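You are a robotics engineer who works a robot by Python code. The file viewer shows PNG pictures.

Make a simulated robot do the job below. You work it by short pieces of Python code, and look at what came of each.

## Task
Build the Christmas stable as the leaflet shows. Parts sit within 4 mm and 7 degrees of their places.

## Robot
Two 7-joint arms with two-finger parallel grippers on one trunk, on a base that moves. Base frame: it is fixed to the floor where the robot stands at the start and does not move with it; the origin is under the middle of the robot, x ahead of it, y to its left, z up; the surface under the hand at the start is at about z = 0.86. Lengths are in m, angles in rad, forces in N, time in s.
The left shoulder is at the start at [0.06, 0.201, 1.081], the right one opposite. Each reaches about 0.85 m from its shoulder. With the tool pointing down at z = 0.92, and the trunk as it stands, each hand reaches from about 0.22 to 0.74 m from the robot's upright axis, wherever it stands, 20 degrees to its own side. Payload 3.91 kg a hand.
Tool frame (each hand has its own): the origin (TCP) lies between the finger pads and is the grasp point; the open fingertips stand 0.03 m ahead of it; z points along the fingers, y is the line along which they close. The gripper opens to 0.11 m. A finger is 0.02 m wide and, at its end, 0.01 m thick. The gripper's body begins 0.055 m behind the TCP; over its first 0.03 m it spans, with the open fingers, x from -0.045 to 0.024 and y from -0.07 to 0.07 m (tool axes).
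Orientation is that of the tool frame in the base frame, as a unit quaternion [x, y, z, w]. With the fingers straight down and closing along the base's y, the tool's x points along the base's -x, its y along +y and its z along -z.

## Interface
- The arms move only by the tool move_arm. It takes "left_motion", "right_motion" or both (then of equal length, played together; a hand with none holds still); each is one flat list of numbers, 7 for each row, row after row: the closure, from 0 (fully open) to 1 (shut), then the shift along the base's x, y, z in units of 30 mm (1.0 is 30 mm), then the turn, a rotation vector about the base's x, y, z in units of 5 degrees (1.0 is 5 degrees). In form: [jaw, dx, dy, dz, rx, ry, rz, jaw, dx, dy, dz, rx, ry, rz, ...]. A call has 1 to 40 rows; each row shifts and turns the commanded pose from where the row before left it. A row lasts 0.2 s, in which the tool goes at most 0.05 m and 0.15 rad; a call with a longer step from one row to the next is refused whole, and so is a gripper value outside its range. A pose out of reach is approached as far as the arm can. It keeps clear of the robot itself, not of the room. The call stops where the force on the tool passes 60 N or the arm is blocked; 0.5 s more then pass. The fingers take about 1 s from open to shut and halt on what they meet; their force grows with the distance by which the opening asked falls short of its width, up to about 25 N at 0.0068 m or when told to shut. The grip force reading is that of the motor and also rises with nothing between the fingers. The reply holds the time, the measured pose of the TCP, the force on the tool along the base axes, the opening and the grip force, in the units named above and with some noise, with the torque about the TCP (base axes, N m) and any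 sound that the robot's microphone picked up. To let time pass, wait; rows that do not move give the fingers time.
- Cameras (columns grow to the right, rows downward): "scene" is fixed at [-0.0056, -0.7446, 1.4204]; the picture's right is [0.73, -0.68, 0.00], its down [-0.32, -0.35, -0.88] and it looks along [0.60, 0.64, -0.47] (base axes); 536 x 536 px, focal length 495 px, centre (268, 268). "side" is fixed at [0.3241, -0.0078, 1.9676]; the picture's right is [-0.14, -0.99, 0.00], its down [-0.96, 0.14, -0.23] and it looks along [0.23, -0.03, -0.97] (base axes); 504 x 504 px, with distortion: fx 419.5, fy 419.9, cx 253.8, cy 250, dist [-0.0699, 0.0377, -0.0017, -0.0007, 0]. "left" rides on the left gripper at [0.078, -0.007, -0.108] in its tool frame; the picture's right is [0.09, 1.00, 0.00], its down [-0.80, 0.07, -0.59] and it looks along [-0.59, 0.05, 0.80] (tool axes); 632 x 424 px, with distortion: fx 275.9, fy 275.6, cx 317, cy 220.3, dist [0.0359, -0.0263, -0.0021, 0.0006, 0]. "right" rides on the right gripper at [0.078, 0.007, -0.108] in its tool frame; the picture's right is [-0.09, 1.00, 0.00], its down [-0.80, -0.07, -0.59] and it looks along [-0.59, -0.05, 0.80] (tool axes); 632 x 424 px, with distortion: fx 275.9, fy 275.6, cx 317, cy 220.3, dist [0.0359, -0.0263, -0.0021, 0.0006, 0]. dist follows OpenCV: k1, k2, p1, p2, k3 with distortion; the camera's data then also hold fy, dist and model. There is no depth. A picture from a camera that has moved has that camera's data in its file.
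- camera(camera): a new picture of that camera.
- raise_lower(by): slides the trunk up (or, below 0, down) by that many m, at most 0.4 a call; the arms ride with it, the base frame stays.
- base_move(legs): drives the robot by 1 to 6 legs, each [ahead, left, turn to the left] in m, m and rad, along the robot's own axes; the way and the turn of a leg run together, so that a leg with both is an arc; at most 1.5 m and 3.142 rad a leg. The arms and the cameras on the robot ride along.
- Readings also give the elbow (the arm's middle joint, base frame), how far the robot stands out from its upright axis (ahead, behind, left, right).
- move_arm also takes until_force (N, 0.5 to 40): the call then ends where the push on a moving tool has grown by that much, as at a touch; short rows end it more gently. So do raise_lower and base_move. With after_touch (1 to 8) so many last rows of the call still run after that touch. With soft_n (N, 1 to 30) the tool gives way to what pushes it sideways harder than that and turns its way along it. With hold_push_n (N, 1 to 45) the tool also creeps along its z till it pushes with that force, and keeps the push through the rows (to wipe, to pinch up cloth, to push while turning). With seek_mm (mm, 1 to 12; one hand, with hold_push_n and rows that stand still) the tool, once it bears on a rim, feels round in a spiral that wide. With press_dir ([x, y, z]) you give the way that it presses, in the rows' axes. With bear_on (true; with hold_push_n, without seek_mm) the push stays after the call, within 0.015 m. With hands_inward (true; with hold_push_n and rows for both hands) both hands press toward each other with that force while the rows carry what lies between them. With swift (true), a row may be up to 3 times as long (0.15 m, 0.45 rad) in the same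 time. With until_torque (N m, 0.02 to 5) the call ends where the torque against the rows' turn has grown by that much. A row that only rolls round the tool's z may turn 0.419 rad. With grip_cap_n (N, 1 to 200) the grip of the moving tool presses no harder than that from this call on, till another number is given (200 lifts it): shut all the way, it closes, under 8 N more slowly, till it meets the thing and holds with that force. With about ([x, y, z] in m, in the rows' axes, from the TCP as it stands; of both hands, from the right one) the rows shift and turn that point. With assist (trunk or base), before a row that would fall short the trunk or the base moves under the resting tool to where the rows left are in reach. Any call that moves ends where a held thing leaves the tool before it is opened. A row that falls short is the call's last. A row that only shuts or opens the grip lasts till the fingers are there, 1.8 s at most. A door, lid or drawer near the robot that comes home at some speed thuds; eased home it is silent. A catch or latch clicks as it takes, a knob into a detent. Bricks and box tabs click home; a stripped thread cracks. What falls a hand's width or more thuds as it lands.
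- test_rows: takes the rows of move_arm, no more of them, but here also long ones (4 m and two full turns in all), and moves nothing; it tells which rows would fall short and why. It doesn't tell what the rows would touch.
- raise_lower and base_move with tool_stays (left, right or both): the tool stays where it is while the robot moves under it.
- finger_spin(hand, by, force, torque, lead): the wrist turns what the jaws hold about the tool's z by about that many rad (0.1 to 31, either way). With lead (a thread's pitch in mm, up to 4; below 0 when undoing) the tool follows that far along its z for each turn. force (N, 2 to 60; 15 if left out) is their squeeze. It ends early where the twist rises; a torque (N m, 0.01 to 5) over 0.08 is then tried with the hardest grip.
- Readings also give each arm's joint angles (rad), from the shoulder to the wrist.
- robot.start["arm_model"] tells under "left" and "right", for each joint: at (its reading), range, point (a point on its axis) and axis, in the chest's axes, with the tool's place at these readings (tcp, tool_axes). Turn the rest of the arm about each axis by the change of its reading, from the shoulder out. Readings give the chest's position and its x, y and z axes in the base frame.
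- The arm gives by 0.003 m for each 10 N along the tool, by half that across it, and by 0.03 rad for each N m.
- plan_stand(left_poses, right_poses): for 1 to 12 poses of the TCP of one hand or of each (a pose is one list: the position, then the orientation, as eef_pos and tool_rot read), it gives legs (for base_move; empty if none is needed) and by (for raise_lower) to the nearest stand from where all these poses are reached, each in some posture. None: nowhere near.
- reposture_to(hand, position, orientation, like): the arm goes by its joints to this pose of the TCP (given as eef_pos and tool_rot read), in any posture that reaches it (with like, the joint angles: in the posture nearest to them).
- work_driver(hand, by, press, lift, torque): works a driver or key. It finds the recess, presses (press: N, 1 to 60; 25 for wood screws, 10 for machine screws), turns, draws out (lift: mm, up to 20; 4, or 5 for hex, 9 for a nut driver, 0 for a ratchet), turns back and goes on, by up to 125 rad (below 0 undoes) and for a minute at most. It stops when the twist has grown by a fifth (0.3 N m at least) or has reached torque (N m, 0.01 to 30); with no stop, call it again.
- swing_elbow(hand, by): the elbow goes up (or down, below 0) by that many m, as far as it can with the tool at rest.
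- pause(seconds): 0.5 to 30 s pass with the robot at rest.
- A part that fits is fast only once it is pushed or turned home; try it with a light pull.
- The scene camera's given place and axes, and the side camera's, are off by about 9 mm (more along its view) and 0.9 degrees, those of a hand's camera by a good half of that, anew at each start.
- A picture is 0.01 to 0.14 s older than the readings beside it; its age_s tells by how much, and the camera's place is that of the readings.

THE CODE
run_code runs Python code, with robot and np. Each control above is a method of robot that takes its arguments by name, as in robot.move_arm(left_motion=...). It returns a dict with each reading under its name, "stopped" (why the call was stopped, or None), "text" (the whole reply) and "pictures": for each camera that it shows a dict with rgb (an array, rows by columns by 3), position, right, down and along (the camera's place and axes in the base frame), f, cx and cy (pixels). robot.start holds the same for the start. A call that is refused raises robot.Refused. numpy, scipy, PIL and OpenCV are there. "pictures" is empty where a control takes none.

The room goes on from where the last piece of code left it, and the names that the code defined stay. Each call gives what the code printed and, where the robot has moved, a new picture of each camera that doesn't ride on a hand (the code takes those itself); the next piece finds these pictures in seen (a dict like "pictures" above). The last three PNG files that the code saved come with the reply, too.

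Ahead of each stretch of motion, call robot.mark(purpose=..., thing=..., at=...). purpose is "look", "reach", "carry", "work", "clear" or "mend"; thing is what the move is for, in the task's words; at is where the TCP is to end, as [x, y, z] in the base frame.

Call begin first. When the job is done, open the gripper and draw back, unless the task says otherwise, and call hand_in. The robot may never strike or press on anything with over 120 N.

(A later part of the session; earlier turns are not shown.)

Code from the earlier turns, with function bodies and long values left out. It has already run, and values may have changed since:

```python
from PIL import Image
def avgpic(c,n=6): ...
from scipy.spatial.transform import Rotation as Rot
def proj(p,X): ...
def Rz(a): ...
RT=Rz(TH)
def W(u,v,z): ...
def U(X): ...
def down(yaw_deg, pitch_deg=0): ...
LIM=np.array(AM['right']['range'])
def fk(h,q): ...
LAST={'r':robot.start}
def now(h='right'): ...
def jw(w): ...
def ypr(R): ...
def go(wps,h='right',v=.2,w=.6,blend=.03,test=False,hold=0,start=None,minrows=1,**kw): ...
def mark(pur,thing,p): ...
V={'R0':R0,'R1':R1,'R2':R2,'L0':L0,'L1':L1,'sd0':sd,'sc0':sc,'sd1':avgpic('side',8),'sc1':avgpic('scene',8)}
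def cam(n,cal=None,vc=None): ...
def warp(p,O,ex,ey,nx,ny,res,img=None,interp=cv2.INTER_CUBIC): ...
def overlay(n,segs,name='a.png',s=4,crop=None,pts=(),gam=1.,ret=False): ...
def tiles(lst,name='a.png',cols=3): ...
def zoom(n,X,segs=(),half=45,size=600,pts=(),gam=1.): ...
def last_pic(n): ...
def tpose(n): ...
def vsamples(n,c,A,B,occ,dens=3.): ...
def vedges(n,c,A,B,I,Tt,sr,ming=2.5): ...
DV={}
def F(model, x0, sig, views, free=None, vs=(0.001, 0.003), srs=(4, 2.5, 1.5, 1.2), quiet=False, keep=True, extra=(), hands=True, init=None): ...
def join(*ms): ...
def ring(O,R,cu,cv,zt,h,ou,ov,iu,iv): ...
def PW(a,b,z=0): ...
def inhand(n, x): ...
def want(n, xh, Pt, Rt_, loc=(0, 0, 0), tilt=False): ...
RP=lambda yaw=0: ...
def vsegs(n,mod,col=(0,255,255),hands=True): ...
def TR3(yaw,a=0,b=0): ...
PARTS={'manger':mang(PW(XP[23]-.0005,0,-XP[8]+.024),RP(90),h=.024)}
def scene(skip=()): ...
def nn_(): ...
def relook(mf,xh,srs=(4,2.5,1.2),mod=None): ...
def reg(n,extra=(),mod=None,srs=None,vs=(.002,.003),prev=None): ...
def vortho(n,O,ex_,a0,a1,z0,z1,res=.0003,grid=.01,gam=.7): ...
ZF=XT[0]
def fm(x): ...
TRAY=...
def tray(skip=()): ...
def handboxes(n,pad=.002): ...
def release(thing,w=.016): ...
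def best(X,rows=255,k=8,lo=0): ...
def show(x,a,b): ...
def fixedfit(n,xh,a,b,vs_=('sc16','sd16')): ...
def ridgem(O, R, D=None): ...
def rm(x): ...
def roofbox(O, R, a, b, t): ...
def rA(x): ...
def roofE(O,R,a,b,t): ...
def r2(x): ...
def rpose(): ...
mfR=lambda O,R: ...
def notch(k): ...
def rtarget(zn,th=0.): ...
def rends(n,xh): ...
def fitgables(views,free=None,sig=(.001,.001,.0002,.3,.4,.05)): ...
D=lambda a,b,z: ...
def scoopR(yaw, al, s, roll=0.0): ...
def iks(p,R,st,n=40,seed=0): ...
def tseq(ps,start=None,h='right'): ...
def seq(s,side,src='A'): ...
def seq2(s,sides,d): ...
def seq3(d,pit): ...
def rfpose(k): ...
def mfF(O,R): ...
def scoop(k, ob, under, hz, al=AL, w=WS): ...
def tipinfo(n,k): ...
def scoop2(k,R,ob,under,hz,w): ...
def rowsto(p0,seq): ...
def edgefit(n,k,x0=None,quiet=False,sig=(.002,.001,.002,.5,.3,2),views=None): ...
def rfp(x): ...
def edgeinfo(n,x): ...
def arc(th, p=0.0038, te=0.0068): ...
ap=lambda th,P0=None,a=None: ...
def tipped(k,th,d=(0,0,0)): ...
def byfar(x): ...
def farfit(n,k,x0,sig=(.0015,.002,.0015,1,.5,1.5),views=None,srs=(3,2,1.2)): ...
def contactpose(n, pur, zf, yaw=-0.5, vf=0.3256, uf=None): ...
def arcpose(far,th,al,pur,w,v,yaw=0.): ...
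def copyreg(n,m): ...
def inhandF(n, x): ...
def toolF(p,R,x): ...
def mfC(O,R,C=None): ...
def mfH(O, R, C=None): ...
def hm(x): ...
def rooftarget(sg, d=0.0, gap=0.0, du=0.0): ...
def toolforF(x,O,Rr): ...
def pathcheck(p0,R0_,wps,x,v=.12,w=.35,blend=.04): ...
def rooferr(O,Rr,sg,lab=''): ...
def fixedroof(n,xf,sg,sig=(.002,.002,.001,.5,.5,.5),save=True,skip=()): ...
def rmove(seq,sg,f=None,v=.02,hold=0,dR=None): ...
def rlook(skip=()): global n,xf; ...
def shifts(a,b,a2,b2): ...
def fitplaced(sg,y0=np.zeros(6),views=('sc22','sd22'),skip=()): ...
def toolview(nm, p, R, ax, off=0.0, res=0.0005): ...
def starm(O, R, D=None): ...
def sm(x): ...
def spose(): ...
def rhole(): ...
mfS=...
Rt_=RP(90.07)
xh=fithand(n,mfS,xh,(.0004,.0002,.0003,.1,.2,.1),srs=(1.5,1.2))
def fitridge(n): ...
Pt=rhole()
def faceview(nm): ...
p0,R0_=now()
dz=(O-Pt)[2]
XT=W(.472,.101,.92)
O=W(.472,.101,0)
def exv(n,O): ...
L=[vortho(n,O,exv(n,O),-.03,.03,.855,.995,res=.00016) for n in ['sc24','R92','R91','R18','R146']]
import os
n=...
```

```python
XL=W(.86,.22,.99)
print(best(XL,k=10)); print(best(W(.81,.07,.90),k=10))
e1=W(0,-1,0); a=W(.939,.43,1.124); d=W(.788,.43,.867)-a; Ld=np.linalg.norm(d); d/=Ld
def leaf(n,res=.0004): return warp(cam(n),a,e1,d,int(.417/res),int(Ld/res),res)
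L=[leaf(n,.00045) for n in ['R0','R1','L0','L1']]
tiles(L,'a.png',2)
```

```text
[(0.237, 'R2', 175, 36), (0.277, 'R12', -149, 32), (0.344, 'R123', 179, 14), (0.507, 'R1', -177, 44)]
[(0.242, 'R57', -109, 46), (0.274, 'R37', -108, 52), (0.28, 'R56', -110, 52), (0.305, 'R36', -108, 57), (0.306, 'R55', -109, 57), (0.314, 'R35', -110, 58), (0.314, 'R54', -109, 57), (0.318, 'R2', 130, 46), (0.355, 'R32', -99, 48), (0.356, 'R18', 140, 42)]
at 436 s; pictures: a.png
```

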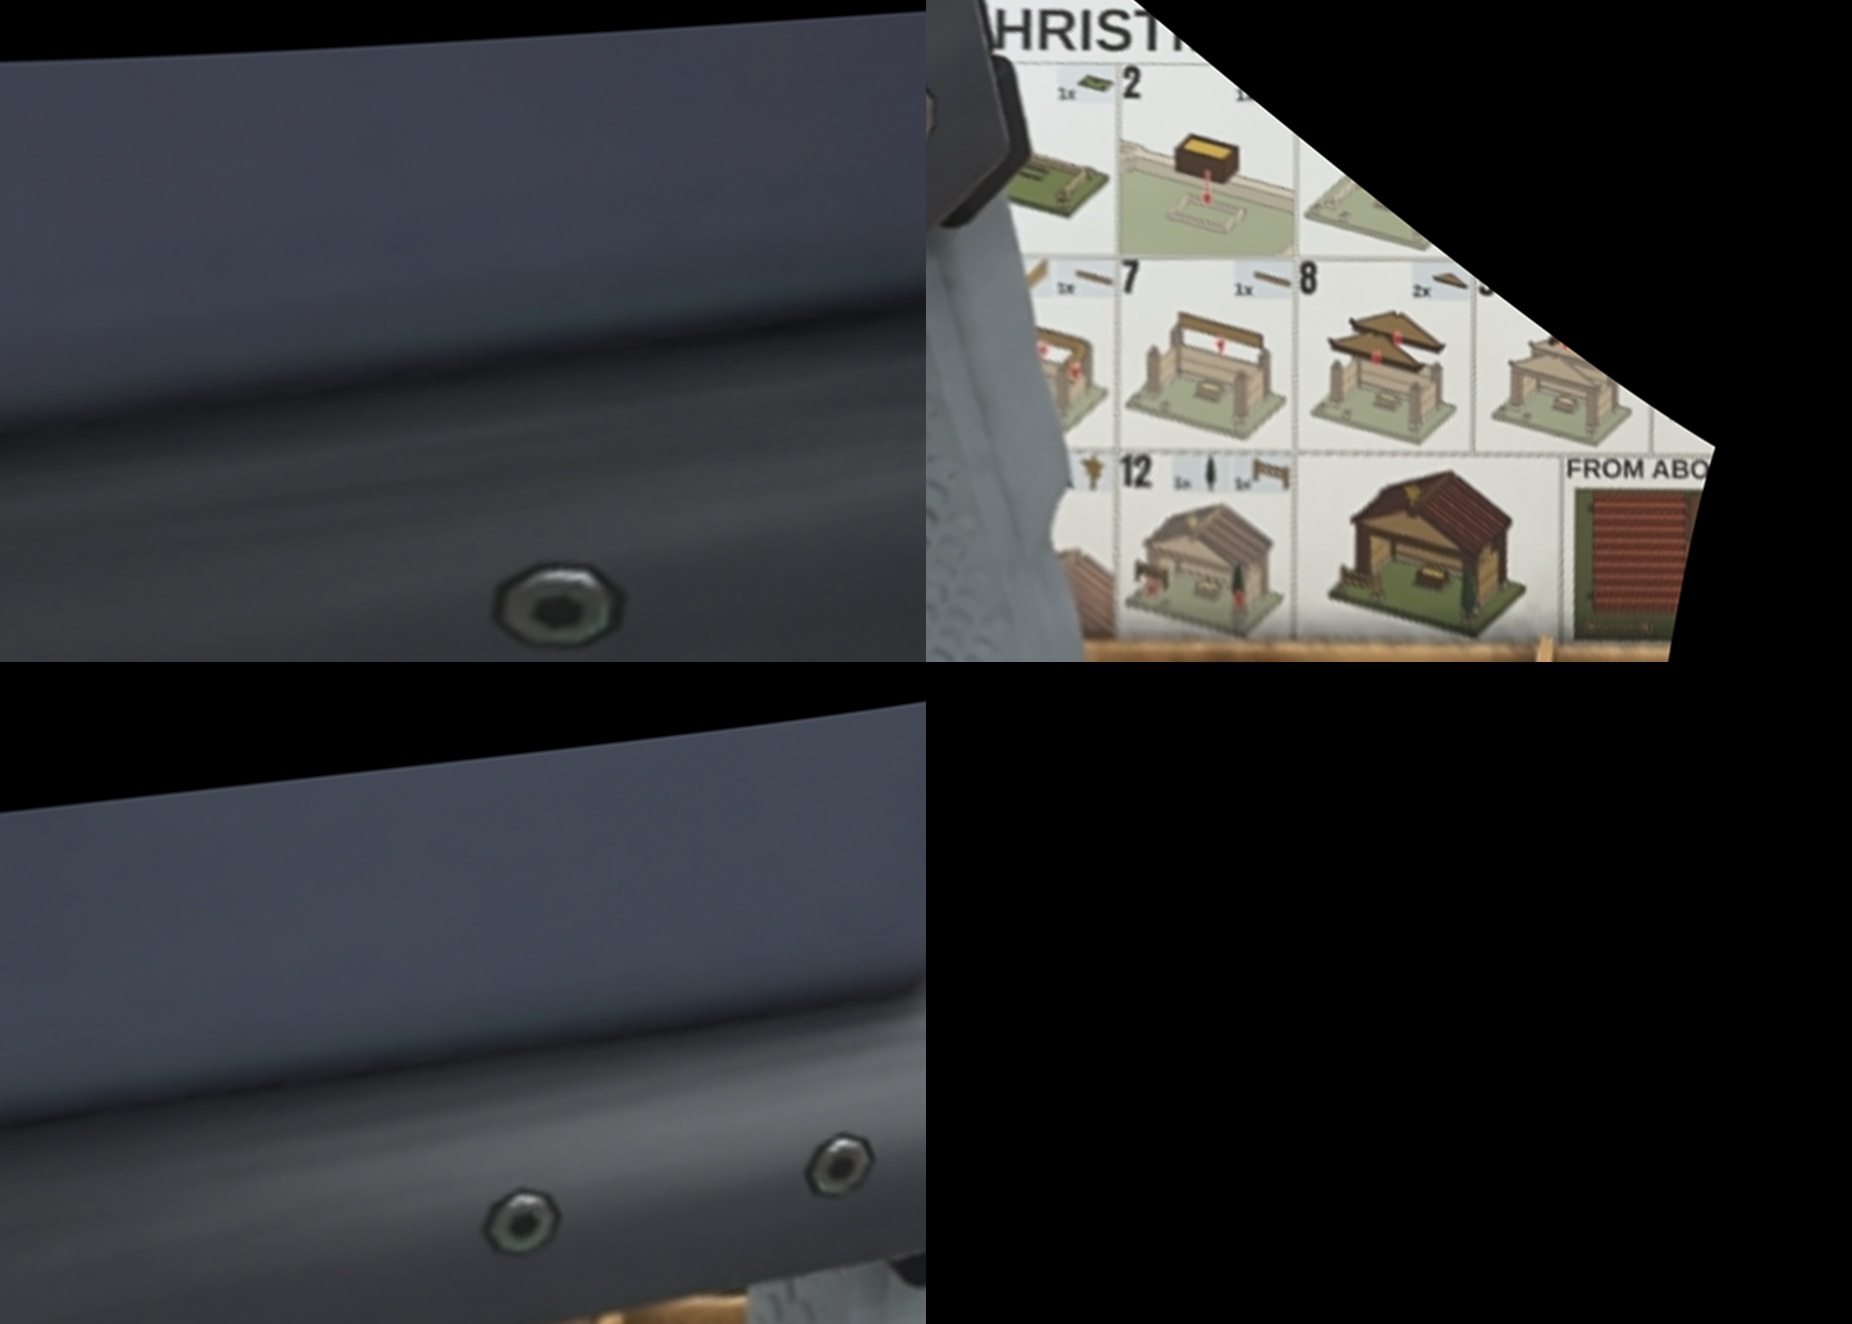

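```python
Image.fromarray(leaf('R2',.00024)).save('a.png')
```

```text
at 436 s; pictures: a.png
```

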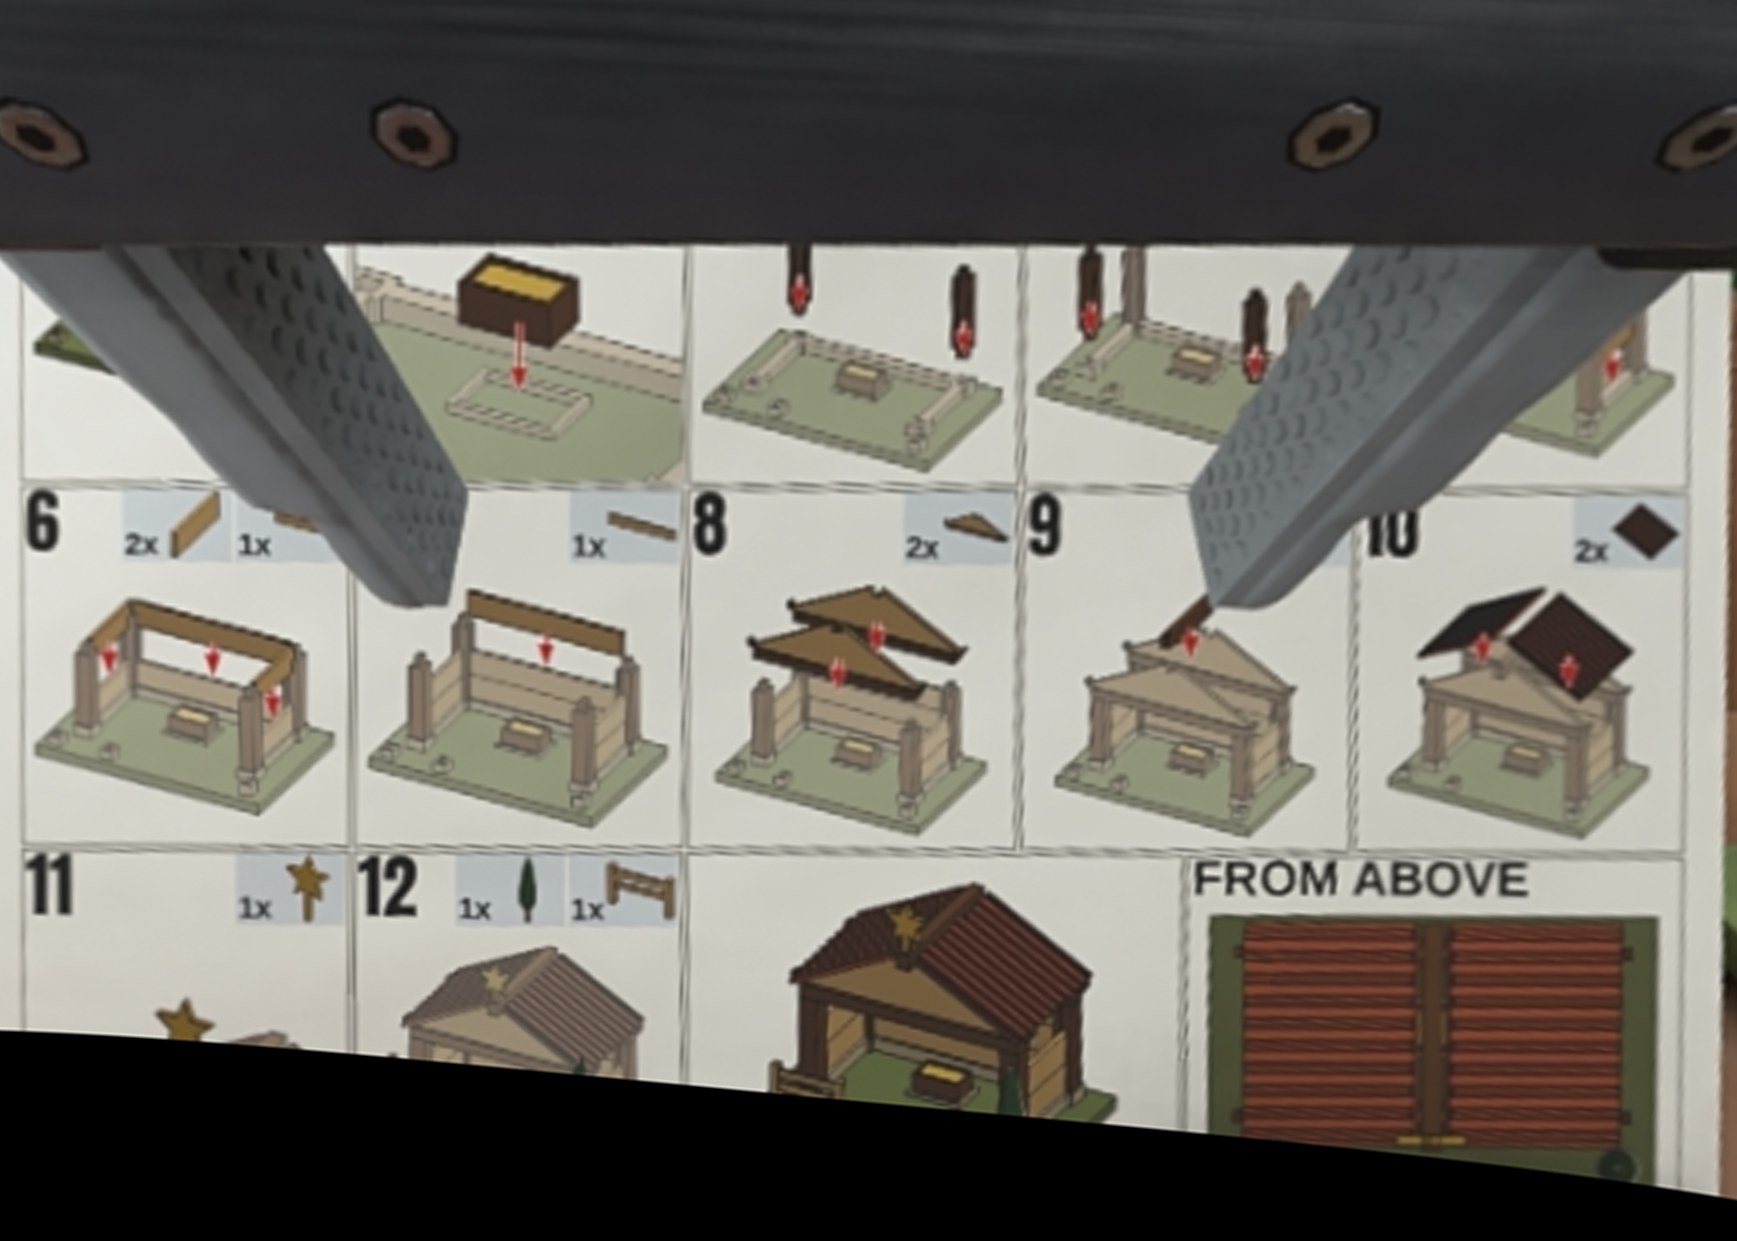

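```python
def F2(model,x0,sig,views,srs=(3,2,1.5,1.2),extra=lambda n:handboxes(n),quiet=False):
    x0=np.array(x0,float); S_=np.array(sig,float); z=np.zeros(len(x0))
    for sr in srs:
        ob={}
        for n in views:
            A,B,occ=model(x0+z*S_,n); c=cam(n); I,Tt=vsamples(n,c,A,B,list(occ)+list(extra(n))); ob[n]=vedges(n,c,A,B,I,Tt,sr) if len(I) else None
        def raw(z):
            rr=[]
            for n in views:
                if ob[n] is None: continue
                A,B,_=model(x0+z*S_,n); I,Tt,q,nn,wt=ob[n]; rr.append(((proj(cam(n),A[I]+Tt[:,None]*(B-A)[I])-q)*nn).sum(1))
            return np.concatenate(rr)
        w0=np.concatenate([ob[n][4] for n in views if ob[n] is not None])
        for it in range(3):
            e=raw(z); J=np.stack([(raw(z+1e-3*k)-e)/1e-3 for k in np.eye(len(z))],1); dz=np.zeros(len(z))
            for k in range(6):
                ee=e+J@dz; wt=w0**2/(1+(ee/max(.35,sr/3.5))**2)/.4**2; Hs=J.T@(J*wt[:,None])+np.eye(len(z)); dz=-np.linalg.solve(Hs,J.T@(wt*e)+z)
            z=z+dz
            if np.abs(dz).max()<.3: break
    e=raw(z); x=x0+z*S_
    if not quiet: print('fit',x.round(4),'\n +-',(np.sqrt(np.diag(np.linalg.inv(Hs)))*S_).round(4),'\n n',len(e),'med',round(float(np.median(np.abs(e))),2),'inl',round(float(np.mean(np.abs(e)<.5)),2))
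    return x
def revsil(O,R,prof,C):
    # outline of a convex body of revolution (prof: (r,z) from bottom to top) seen from C
    c=R.T@(C-O); rho=np.hypot(c[0],c[1]); a0=np.arctan2(c[1],c[0]); ph=[]
    for (r0,z0),(r1,z1) in zip(prof[:-1],prof[1:]):
        na,nb=z1-z0,-(r1-r0); k=(na*r0-nb*(c[2]-z0))/(na*rho+1e-12); ph.append(np.arccos(np.clip(k,-1,1)))
    P=lambda r,z,f:O+R@np.array([r*np.cos(a0+f),r*np.sin(a0+f),z]); A=[];B=[]
    for s in(-1,1):
        for i,f in enumerate(ph):
            a=P(*prof[i],s*f); b=P(*prof[i+1],s*f)
            if f<1e-6 or f>np.pi-1e-6: b=a+1e-7
            A.append(a);B.append(b)
            if i+1<len(ph):
                fs=np.linspace(f,ph[i+1],4)
                for f0,f1 in zip(fs[:-1],fs[1:]): A.append(P(*prof[i+1],s*f0)); B.append(P(*prof[i+1],s*f1)+1e-8)
    return np.array(A),np.array(B)
TP=np.array([[.004,.022],[.012,.036],[.0133,.052],[.0113,.074],[.0073,.098],[0.0002,.116]]); TRr=.0036
def treem(O,R,C=None,P=None,tr=None,trunk=True):
    P=TP if P is None else P; tr=tr or TRr
    occ=[(O+R@[0,0,(P[1,1]+P[3,1])/2],R@Rz(a),(.017,.017,P[3,1]-P[1,1])) for a in(0,np.pi/4)]
    if C is None: 
        occ=[(O+R@[0,0,.058],R@Rz(a),(.025,.025,.066)) for a in(0,np.pi/4)]+[(O+R@[0,0,.058],R,(.012,.012,.118))]
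        return np.zeros((0,3)),np.zeros((0,3)),occ
    A,B=revsil(O,R,P,C)
    if trunk:
        A2,B2=revsil(O,R,np.array([[tr,0],[tr,P[0,1]-.003]]),C); A=np.r_[A,A2];B=np.r_[B,B2]
    return A,B,occ
def tmod(x,n):
    O=W(x[0],x[1],ZF); R=TR3(0,x[2],x[3]); P=TP.copy(); P[:5,0]=x[4:9]; P[:,1]=x[9:15]
    return treem(O,R,cam(n)['position'],P,trunk=False)
vw=['R92','R91','R18','R146','R27','R11','R65']
xt=F2(tmod,np.r_[.472,.101,0,0,TP[:5,0],TP[:,1]],np.r_[.001,.001,.7,.7,[.001]*5,[.003]*6],vw,extra=lambda n:handboxes(n))
L=[zoom(n,XT,vsegs(n,tmod(xt,n)),half=h,size=480) for n,h in [('sc24',45),('R92',90),('R91',100),('R18',70),('R146',40),('R27',70),('R11',70),('R65',110)]]
tiles(L,'a.png',4)
```

```text
fit [ 0.4726  0.1018  0.5538 -0.245   0.0042  0.0137  0.0135  0.0123  0.0076  0.021   0.0364  0.0559  0.0683  0.0967  0.1162] 
 +- [0.0001 0.0001 0.1122 0.0844 0.0009 0.0001 0.0001 0.0001 0.0001 0.0014 0.0002 0.0012 0.0007 0.0005 0.0003] 
 n 301 med 0.32 inl 0.68
at 436 s; pictures: a.png
```

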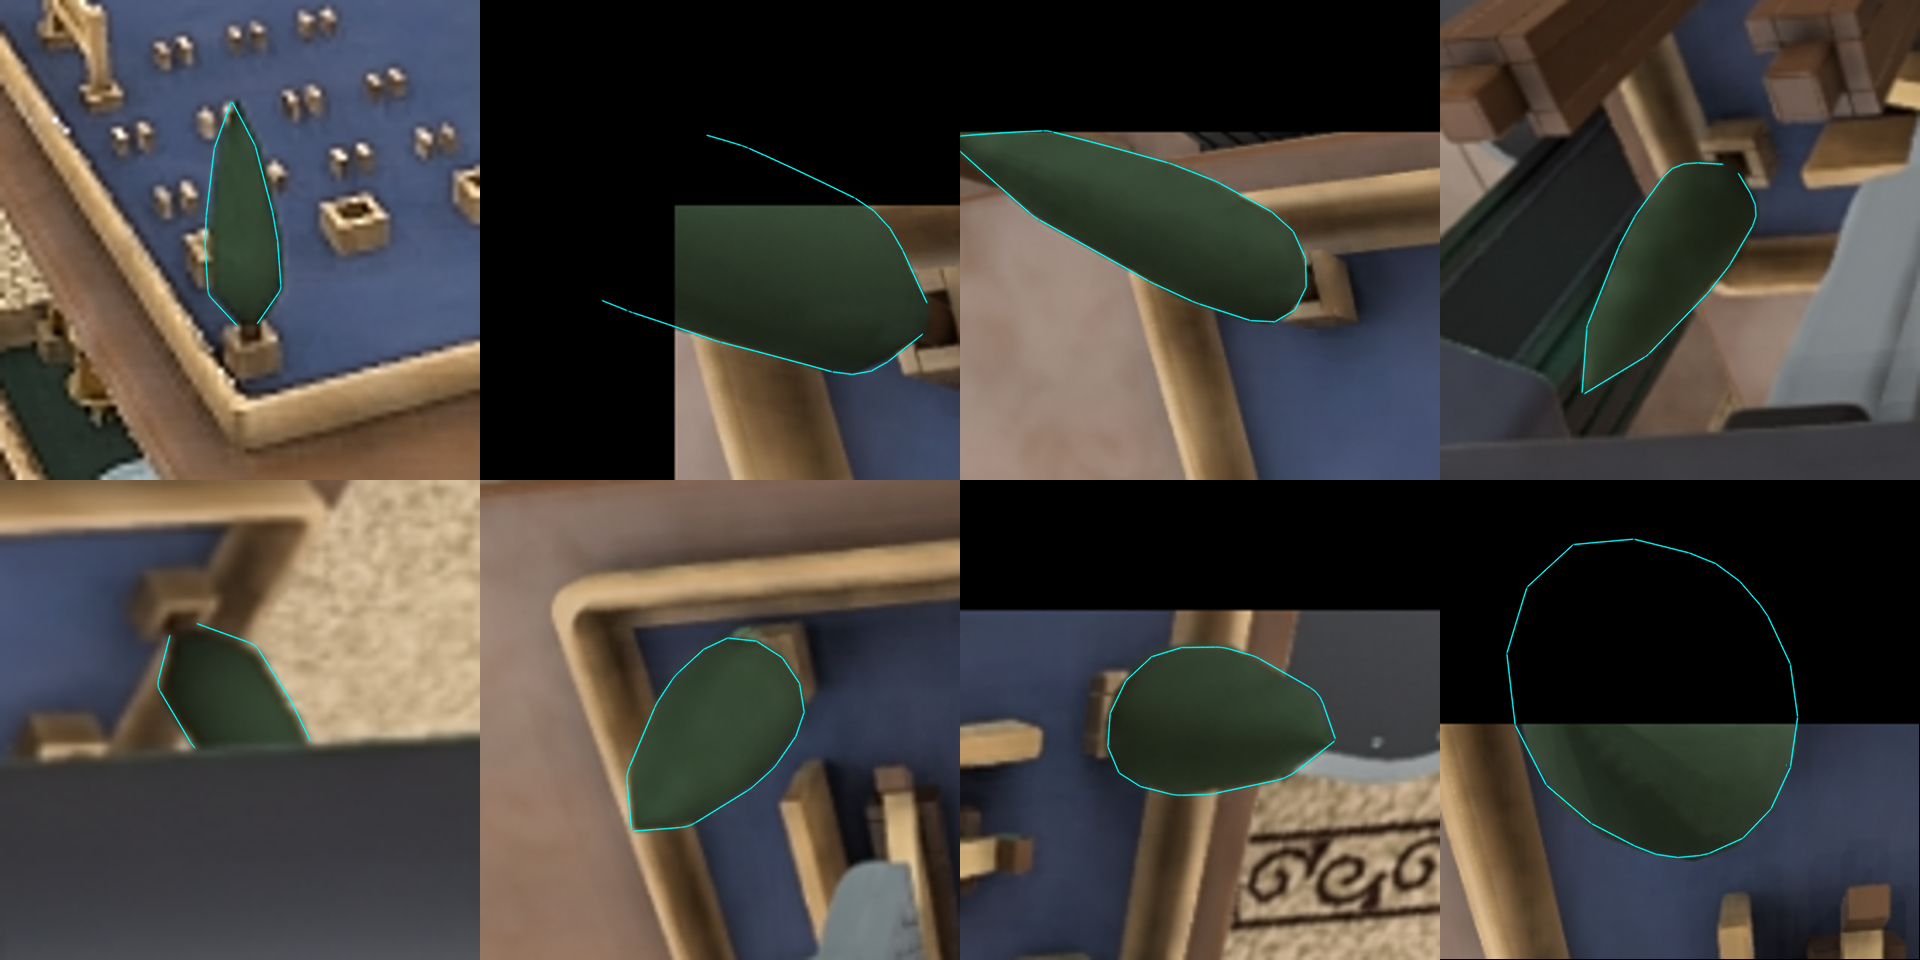

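```python
TP[:5,0]=xt[4:9]; TP[:,1]=xt[9:15]
def thold(x): return ring(W(x[0],x[1],ZF),TR3(x[2]),0,0,x[3],x[3],x[4],x[4],x[5],x[5])
tocc=treem(W(xt[0],xt[1],ZF),TR3(0))[2][:2]
xth=F(thold,[.4724,.1014,0,.012,.0167,.0085],[.001,.001,2,.002,.001,.001],['R92','R91','R18','R146','R84','R27','R11'],free=[],extra=tocc,srs=(2,1.5,1.2))
L=[zoom(n,W(.472,.101,.872),vsegs(n,join(thold(xth),(np.zeros((0,3)),np.zeros((0,3)),tocc))),half=h,size=450) for n,h in [('R92',40),('R91',35),('R18',25),('R84',35)]]
tiles(L,'a.png',4)
print(LIM)
print(LAST['r']['text'])
```

```text
fit [ 0.4721  0.1008 -0.0412  0.0124  0.0169  0.0085] 
 +- [0.0001 0.0001 0.4147 0.0003 0.0001 0.0009]
 n 118 med 0.27 inl 0.69
[[-2.2515  2.2515]
 [-1.4661  2.0595]
 [-2.5656  2.5656]
 [ 0.0349  2.6529]
 [-2.8623  2.8623]
 [-2.0071  2.0071]
 [-3.002   3.002 ]]
time: 435.9
left_eef_pos: [0.1614, 0.3883, 1.2031]
left_tool_rot: [-0.5, 0.866, 0.001, 0.001]
left_wrist_force: [-0.5, 1.8, 0.0]
left_mean force: [-0.03, 0.06, -0.1]
left_wrist_torque: [-0.01, 0.02, 0.0]
left_gripper_width: 0.11
left_grip_force: 0.0
left_joint angles: [-0.531, 0.421, -0.031, 1.463, -0.293, 1.436, 0.567]
left_elbow: [-0.1173, 0.2498, 1.4484]
right_eef_pos: [0.6615, -0.4251, 1.1236]
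right_tool_rot: [-0.595, 0.799, 0.052, 0.067]
right_wrist_force: [-0.3, -0.5, -0.8]
right_mean force: [-0.11, 0.07, 0.15]
right_wrist_torque: [0.0, -0.01, 0.01]
right_gripper_width: 0.02
right_grip_force: 0.1
right_joint angles: [1.388, 0.792, -1.354, 0.672, -1.93, -1.85, 0.859]
right_elbow: [0.4939, -0.1901, 1.2779]
right joints allow a turn about the tool's z of: [2.094, -3.84]
trunk travel left (down, up): [-0.579, 0.011]
robot x, y, heading: [0.0007, -0.0219, 1.045]
stands out: [0.489, 0.288, 0.307, 0.835]
chest position: [0.006, -0.03, 1.1352]
chest axes: [[0.4996, 0.8662, 0.0021], [-0.8662, 0.4996, 0.0042], [0.0026, -0.0039, 1.0]]
at 436 s; pictures: a.png
```

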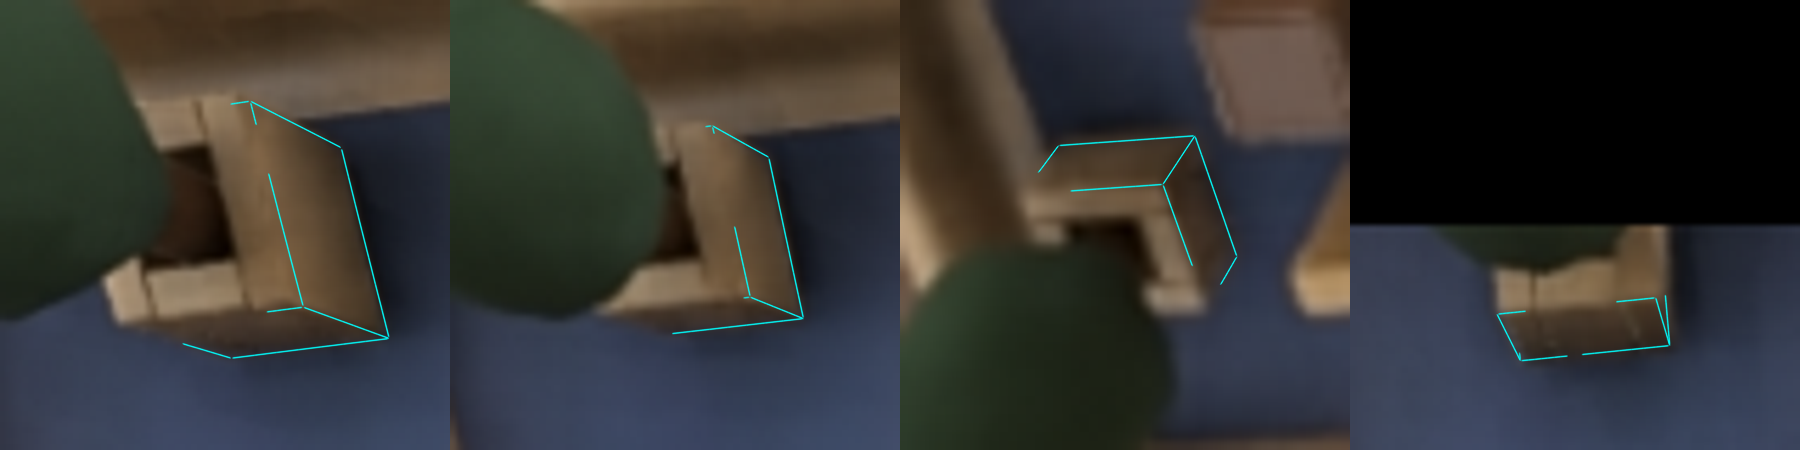

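```python
TRAY['tholder']=thold([.4721,.1008,0,.012,.0167,.0085]); TRAY['occ']=treem(W(.4723,.1012,ZF),TR3(0))
r=LAST['r']; q0=np.array(r['right_joint angles']); st=(0.0007,-0.0219,1.045,1.1352)
pp,RR,P_,A_=fk('right',q0); print(Rz(st[2])@pp+[st[0],st[1],st[3]],now()[0])
st=(0.006,-0.03,1.045,1.1352); print(Rz(st[2])@pp+[st[0],st[1],st[3]])
def show(name,p,R):
    o=iks(p,R,st,n=30); s=''
    for fl in(1,-1):
        c=[a for a in o if np.sign(a[1][5])==fl]
        s+=' | '+('none' if not c else 'm%.2f q%s el%s'%(c[0][0],c[0][1].round(1),U(c[0][2]).round(2)))
    print(name,s)
for yaw in(0,30,60,90,120,150,180):
    R=down(yaw,38); show('tree pick %d'%yaw,W(.4723,.1012,ZF+.046)-.01*R[:,2],R)
for yaw in(-20,0,20):
    R=down(yaw,38); show('tree put %d'%yaw,PW(-.0887,-.1254,.036)-.01*R[:,2],R)
for yaw in(0,180):
    R=down(yaw,35); show('fence pick %d'%yaw,W(.4852,.3706,ZF+.033)-.015*R[:,2],R)
R=down(0,35); show('fence put',PW(-.0929,.0946,.021)-.015*R[:,2],R)
```

```text
[ 0.6569 -0.4176  1.1283] [ 0.6633 -0.423   1.1237]
[ 0.6622 -0.4257  1.1283]
tree pick 0  | m0.04 q[-1.9 -0.7 -2.4  2.6 -2.3  1.3  2.8] el[ 0.51 -0.01  1.31] | m0.04 q[ 0.1  0.7 -0.6  2.6  0.6 -0.8  0.3] el[0.37 0.16 1.38]
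tree pick 30  | none | none
tree pick 60  | m0.10 q[-0.7 -1.2 -1.7  2.6 -2.3  0.6  0.8] el[ 0.39 -0.3   1.2 ] | m0.10 q[-0.8 -0.8 -1.9  2.6  0.4 -0.4 -1.8] el[ 0.42 -0.24  1.29]
tree pick 90  | m0.31 q[-0.7 -0.8 -1.9  2.3 -0.7  0.2 -1.1] el[ 0.41 -0.24  1.3 ] | m0.31 q[-0.9 -0.6 -2.2  2.3 -2.4 -0.2  0.7] el[ 0.43 -0.18  1.35]
tree pick 120  | m0.53 q[-0.9 -0.8 -2.   2.1 -0.4  0.6 -1.8] el[ 0.44 -0.21  1.3 ] | m0.53 q[ 0.7  0.6 -0.8  2.1 -2.1 -1.1  0.1] el[0.45 0.08 1.36]
tree pick 150  | m0.59 q[-1.1 -0.8 -2.   1.9 -0.5  1.  -2. ] el[ 0.48 -0.19  1.27] | m0.61 q[ 0.5  0.7 -1.   1.9 -2.3 -1.3 -0.1] el[0.45 0.15 1.33]
tree pick 180  | m0.56 q[-1.3 -0.9 -2.   1.8 -0.7  1.3 -2.2] el[ 0.51 -0.15  1.24] | m0.34 q[ 0.4  0.8 -1.   1.8 -2.5 -1.3 -0.2] el[0.43 0.17 1.33]
tree put -20  | m0.62 q[ 1.6  0.7 -0.5  1.5  1.7  0.5 -1.5] el[ 0.5  -0.09  1.31] | m0.88 q[ 1.4  0.8 -1.   1.5 -1.3 -0.7  1.7] el[ 0.54 -0.03  1.26]
tree put 0  | m0.53 q[ 1.7  0.7 -0.5  1.4  1.6  0.8 -1.8] el[ 0.51 -0.11  1.3 ] | m0.72 q[ 1.5  0.8 -0.9  1.4 -1.4 -1.   1.4] el[ 0.53 -0.07  1.26]
tree put 20  | m0.57 q[ 1.7  0.9 -0.8  1.2  1.7  1.2 -1.9] el[ 0.53 -0.11  1.24] | m0.56 q[ 1.7  0.9 -0.8  1.2 -1.5 -1.2  1.2] el[ 0.53 -0.12  1.25]
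fence pick 0  | m0.88 q[-0.5  1.1 -1.   1.8 -0.3  0.3  1.6] el[0.19 0.27 1.32] | m0.88 q[-0.2  0.9 -0.5  1.8  2.  -0.6 -0.9] el[0.31 0.23 1.35]
fence pick 180  | m0.71 q[ 0.7  1.   0.2  1.1 -0.   1.3 -2.3] el[0.5  0.14 1.26] | m0.51 q[ 0.2  1.1 -0.9  1.1 -2.3 -1.5  0.4] el[0.39 0.25 1.26]
fence put  | m0.82 q[ 1.2  0.5 -0.6  1.8  2.   0.4 -2. ] el[ 0.48 -0.    1.36] | m0.82 q[ 1.   0.6 -0.8  1.8 -1.2 -0.5  1.2] el[0.49 0.03 1.35]
at 436 s; pictures: none, as the robot has not moved
```

```python
p0,R0_=now(); RG=down(95,38); PT0=W(.4723,.1012,ZF); PG=PT0+[0,0,.047]-.010*RG[:,2]
Ppre=PG-.05*RG[:,2]; print(U(p0),U(PG),U(Ppre))
wps=[(p0+[0,0,.052],R0_,None),(W(.66,-.15,1.165),down(92,18),jw(.035)),(PG-.13*RG[:,2],RG,jw(.048)),(Ppre,RG,None)]
go(wps,v=.2,w=.6,blend=.012,test=True)
Rp_=RP(0)@RT.T@down(0,38); Pp=PW(-.0887,-.1254,-.0126)+[0,0,.047]-.010*Rp_[:,2]
print(tseq([(w[0],w[1]) for w in wps]+[(PG,RG),(PG+[0,0,.07],RG),(W(.58,-.15,1.02),down(40,38)),(Pp+W(-.06,0,.06),Rp_),(Pp+[0,0,.02],Rp_),(Pp,Rp_)]))
print(ypr(Rp_))
```

```text
[ 0.7591 -0.2066  1.1237] [0.4728 0.0951 0.9186] [0.4755 0.0644 0.958 ]
16 every row is in reach
every row is in reach
[ 0.8899 38.      0.    ]
at 436 s; pictures: scene, side
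```

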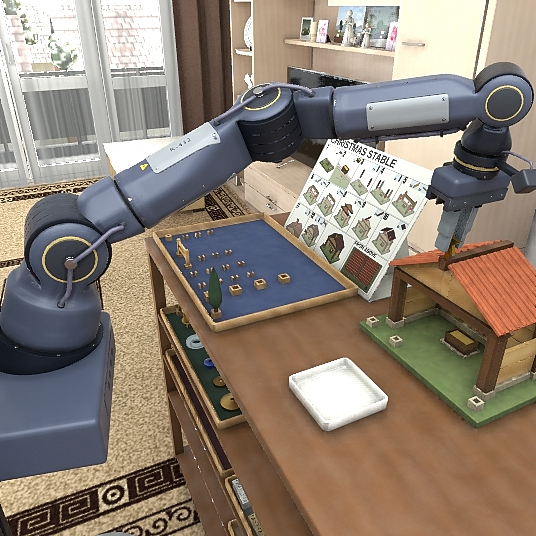

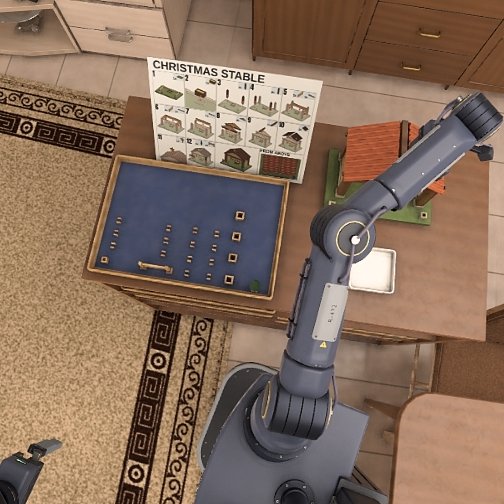

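```python
mark('clear','star',wps[0][0]); r=go(wps[:1],v=.12)
if not r['stopped']:
    mark('reach','tree',PG); r=go(wps[1:],v=.2,w=.6,blend=.04,hold=2)
n=nn_(); last_pic(n); reg(n,mod=tray())
tm=lambda x,n: treem(W(x[0],x[1],ZF+x[2]),TR3(0,x[3],x[4]),cam(n)['position'],trunk=False)
xt2=F2(tm,[.4723,.1012,0,0,0],[.001,.001,.0003,.7,.7],[n,'R92','R91','R18','R27','R11'])
overlay(n,vsegs(n,tray())+vsegs(n,tm(xt2,n),(255,255,0)),s=3)
print(U(tpose(n)[0]),ypr(tpose(n)[1]))
```

```text
t 437.4 uvz [ 0.7596 -0.2087  1.1769] ypr [90.7  9.5  0.1] F [ 0.2  0.4 -0.4] T [-0.01 -0.03  0.01] w 0.02 g 0.1 q [ 1.51  0.75 -1.31  0.46 -1.89 -1.97  0.97]  
t 441.4 uvz [0.4745 0.0665 0.9556] ypr [94.9 37.9  0.3] F [ 0.2  1.  -0.3] T [ 0.   -0.01  0.01] w 0.0477 g 0.1 q [ 0.49  0.52 -1.24  2.3  -1.84 -1.2   0.16]  
 reg R147 score [0.54, 0.54, 0.54, 0.54] [-2.8 -1.8  3.6] [-0.22 -0.26 -0.03]
fit [ 0.4723  0.1014 -0.0001  0.2923 -0.0045] 
 +- [0.0001 0.0001 0.0001 0.0824 0.0669] 
 n 335 med 0.29 inl 0.68
[0.4717 0.0647 0.9591] [95.0992 37.6941 -0.0152]
at 441 s; pictures: scene, side, a.png
```

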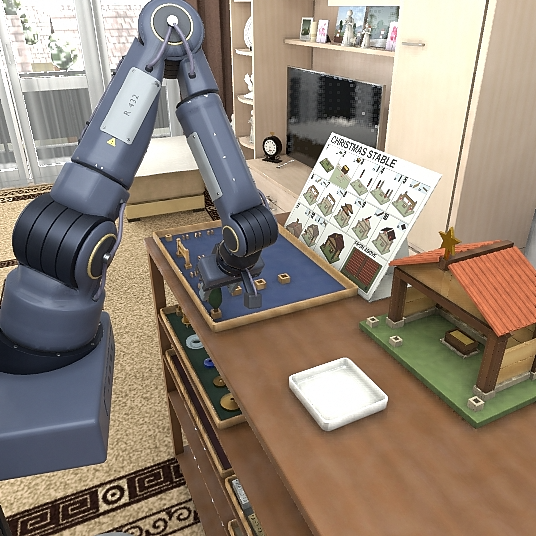

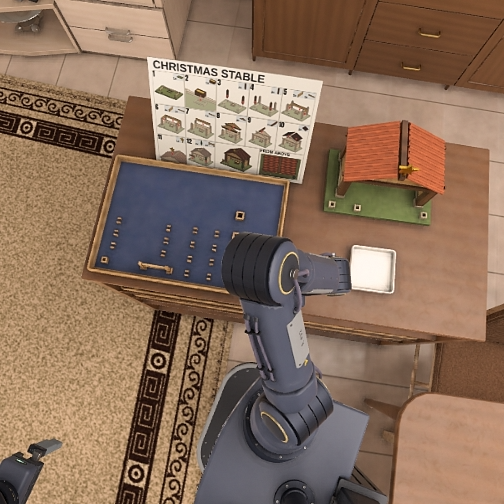

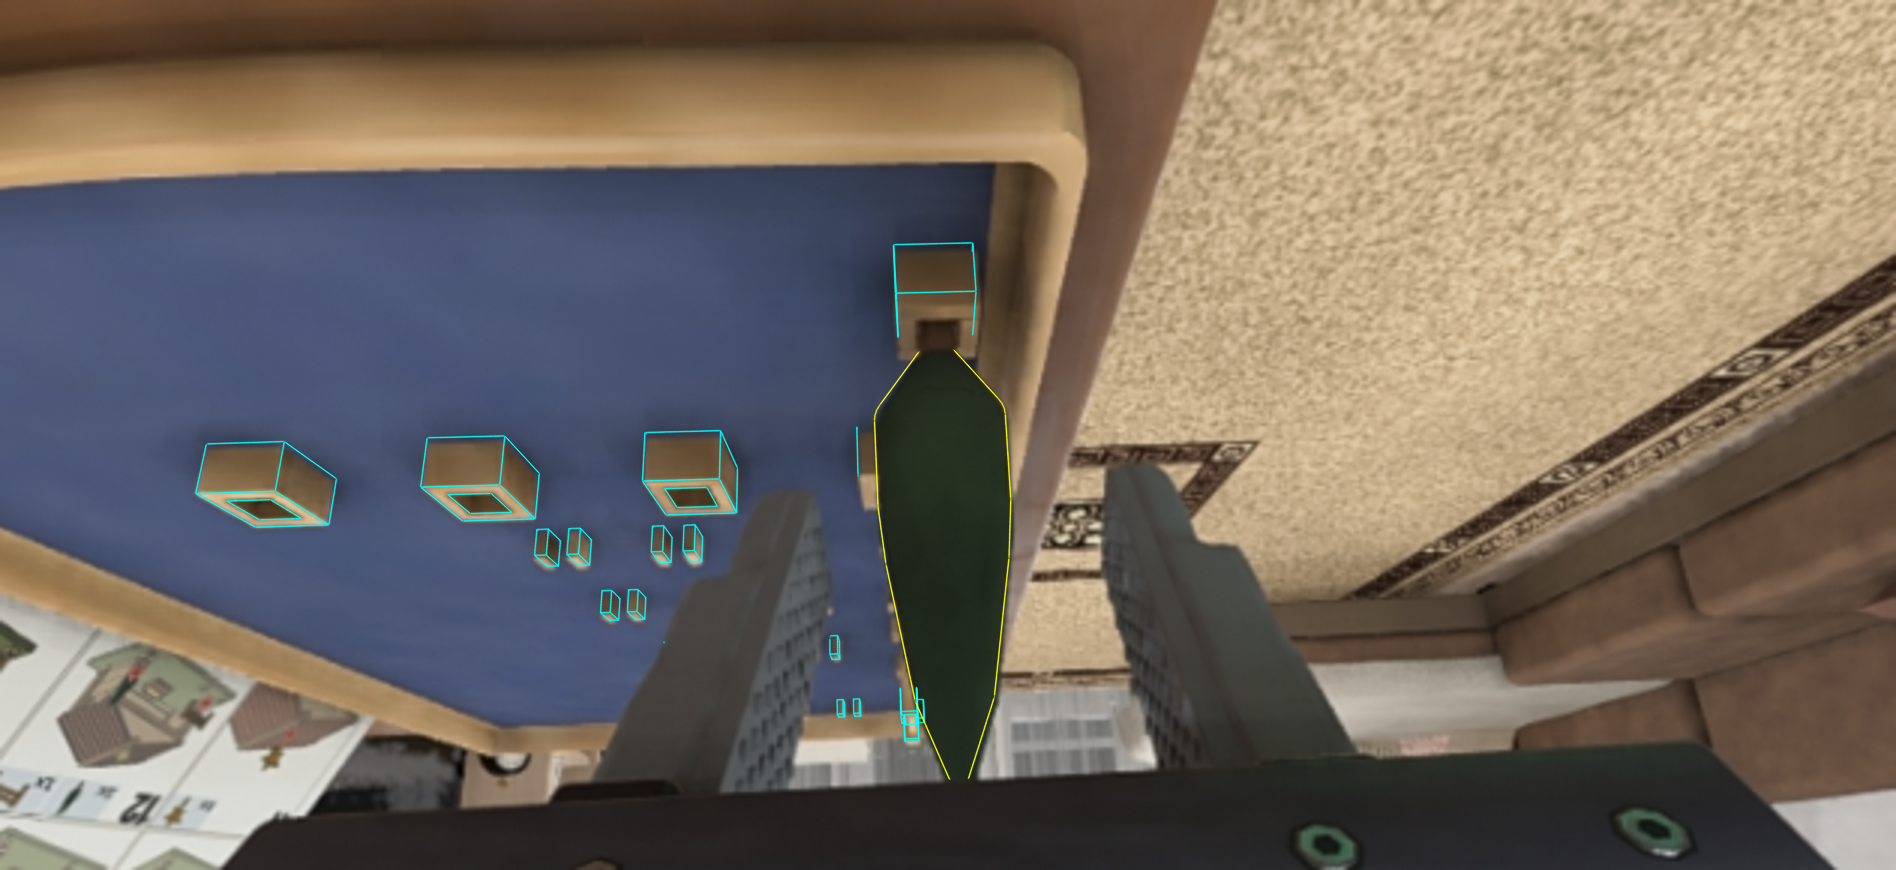

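```python
V['sc25']=avgpic('scene',10); copyreg('sc25','scS')
L=[zoom(n,W(.472,.101,.878),half=22,size=600,gam=.5) for n in ['R147','R92','R93']]
tiles(L,'a.png',3)
```

```text
at 441 s; pictures: a.png
```

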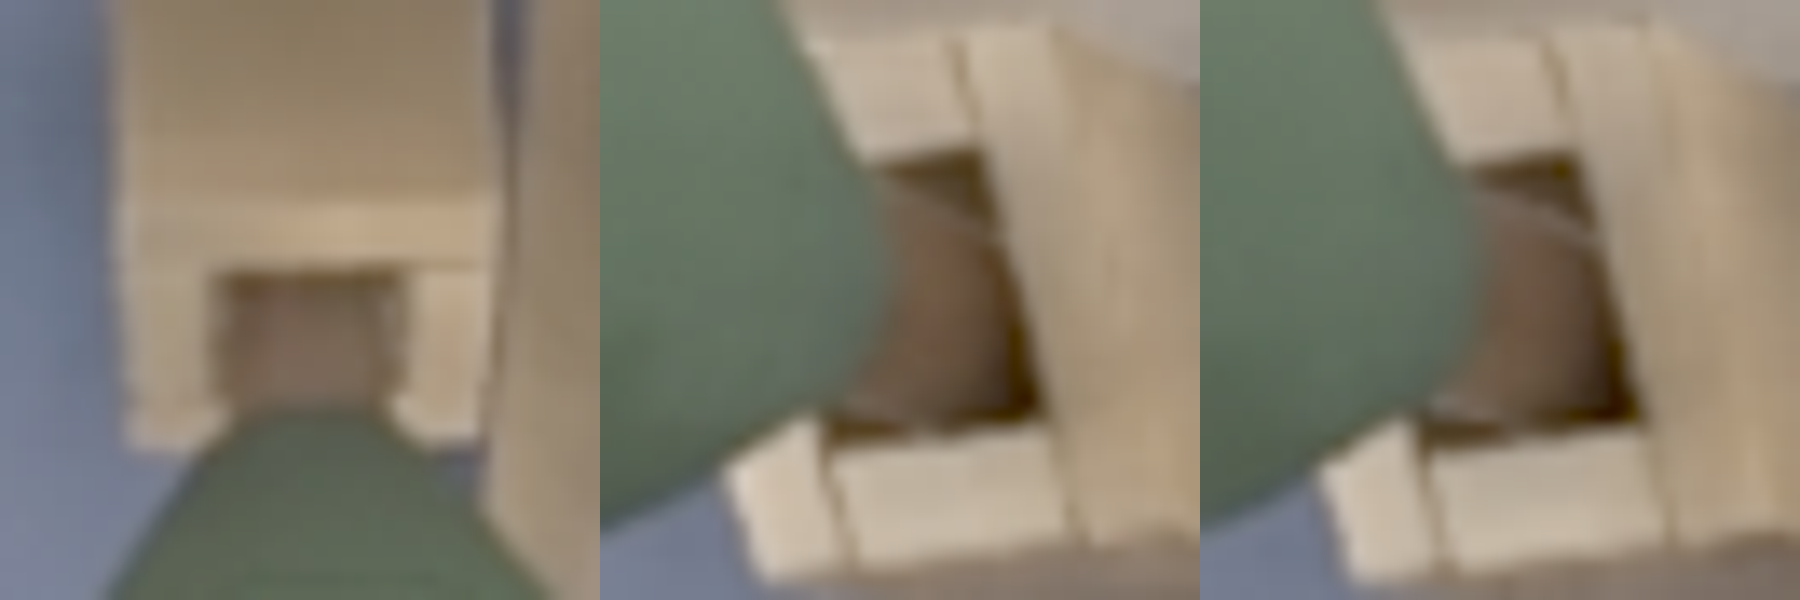

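```python
PT0=W(.4723,.1013,ZF); p0,R0_=tpose(n); RG=R0_; PG=PT0+[0,0,.047]-.010*RG[:,2]
mark('reach','tree',PG)
r=go([(PG-.02*RG[:,2],RG,None),(PG,RG,jw(.04))],v=.08,start=(p0,R0_),hold=2,blend=.01)
n=nn_(); last_pic(n); reg(n,mod=tray())
xt3=F2(tm,[.4723,.1012,0,0,0],[.001,.001,.0003,.7,.7],[n])
overlay(n,vsegs(n,tray())+vsegs(n,tm(xt3,n),(255,255,0)),s=3,gam=.7)
p,R=tpose(n); print(U(p),ypr(R),'tree mid in tool',(R.T@(W(xt3[0],xt3[1],ZF)+TR3(0,xt3[3],xt3[4])@[0,0,.047]-p)*1e3).round(1))
```

```text
t 443.2 uvz [0.4767 0.0963 0.9177] ypr [95.2 37.9  0.1] F [-0.3  0.9 -0.5] T [ 0.01 -0.02  0.  ] w 0.0394 g 0.0 q [ 0.53  0.66 -1.08  2.29 -1.63 -1.18  0.09]  
 reg R148 score [0.55, 0.52, 0.49, 0.49] [-3.8 -1.8  2.3] [-0.51 -0.17  0.18]
fit [0.4719 0.1008 0.0008 0.3918 0.2608] 
 +- [0.0001 0.0005 0.0002 0.5675 0.1608] 
 n 63 med 0.26 inl 0.75
[0.4729 0.0945 0.92  ] [95.4866 37.343  -0.075 ] tree mid in tool [ 0.9  0.2 11. ]
at 443 s; pictures: scene, side, a.png
```

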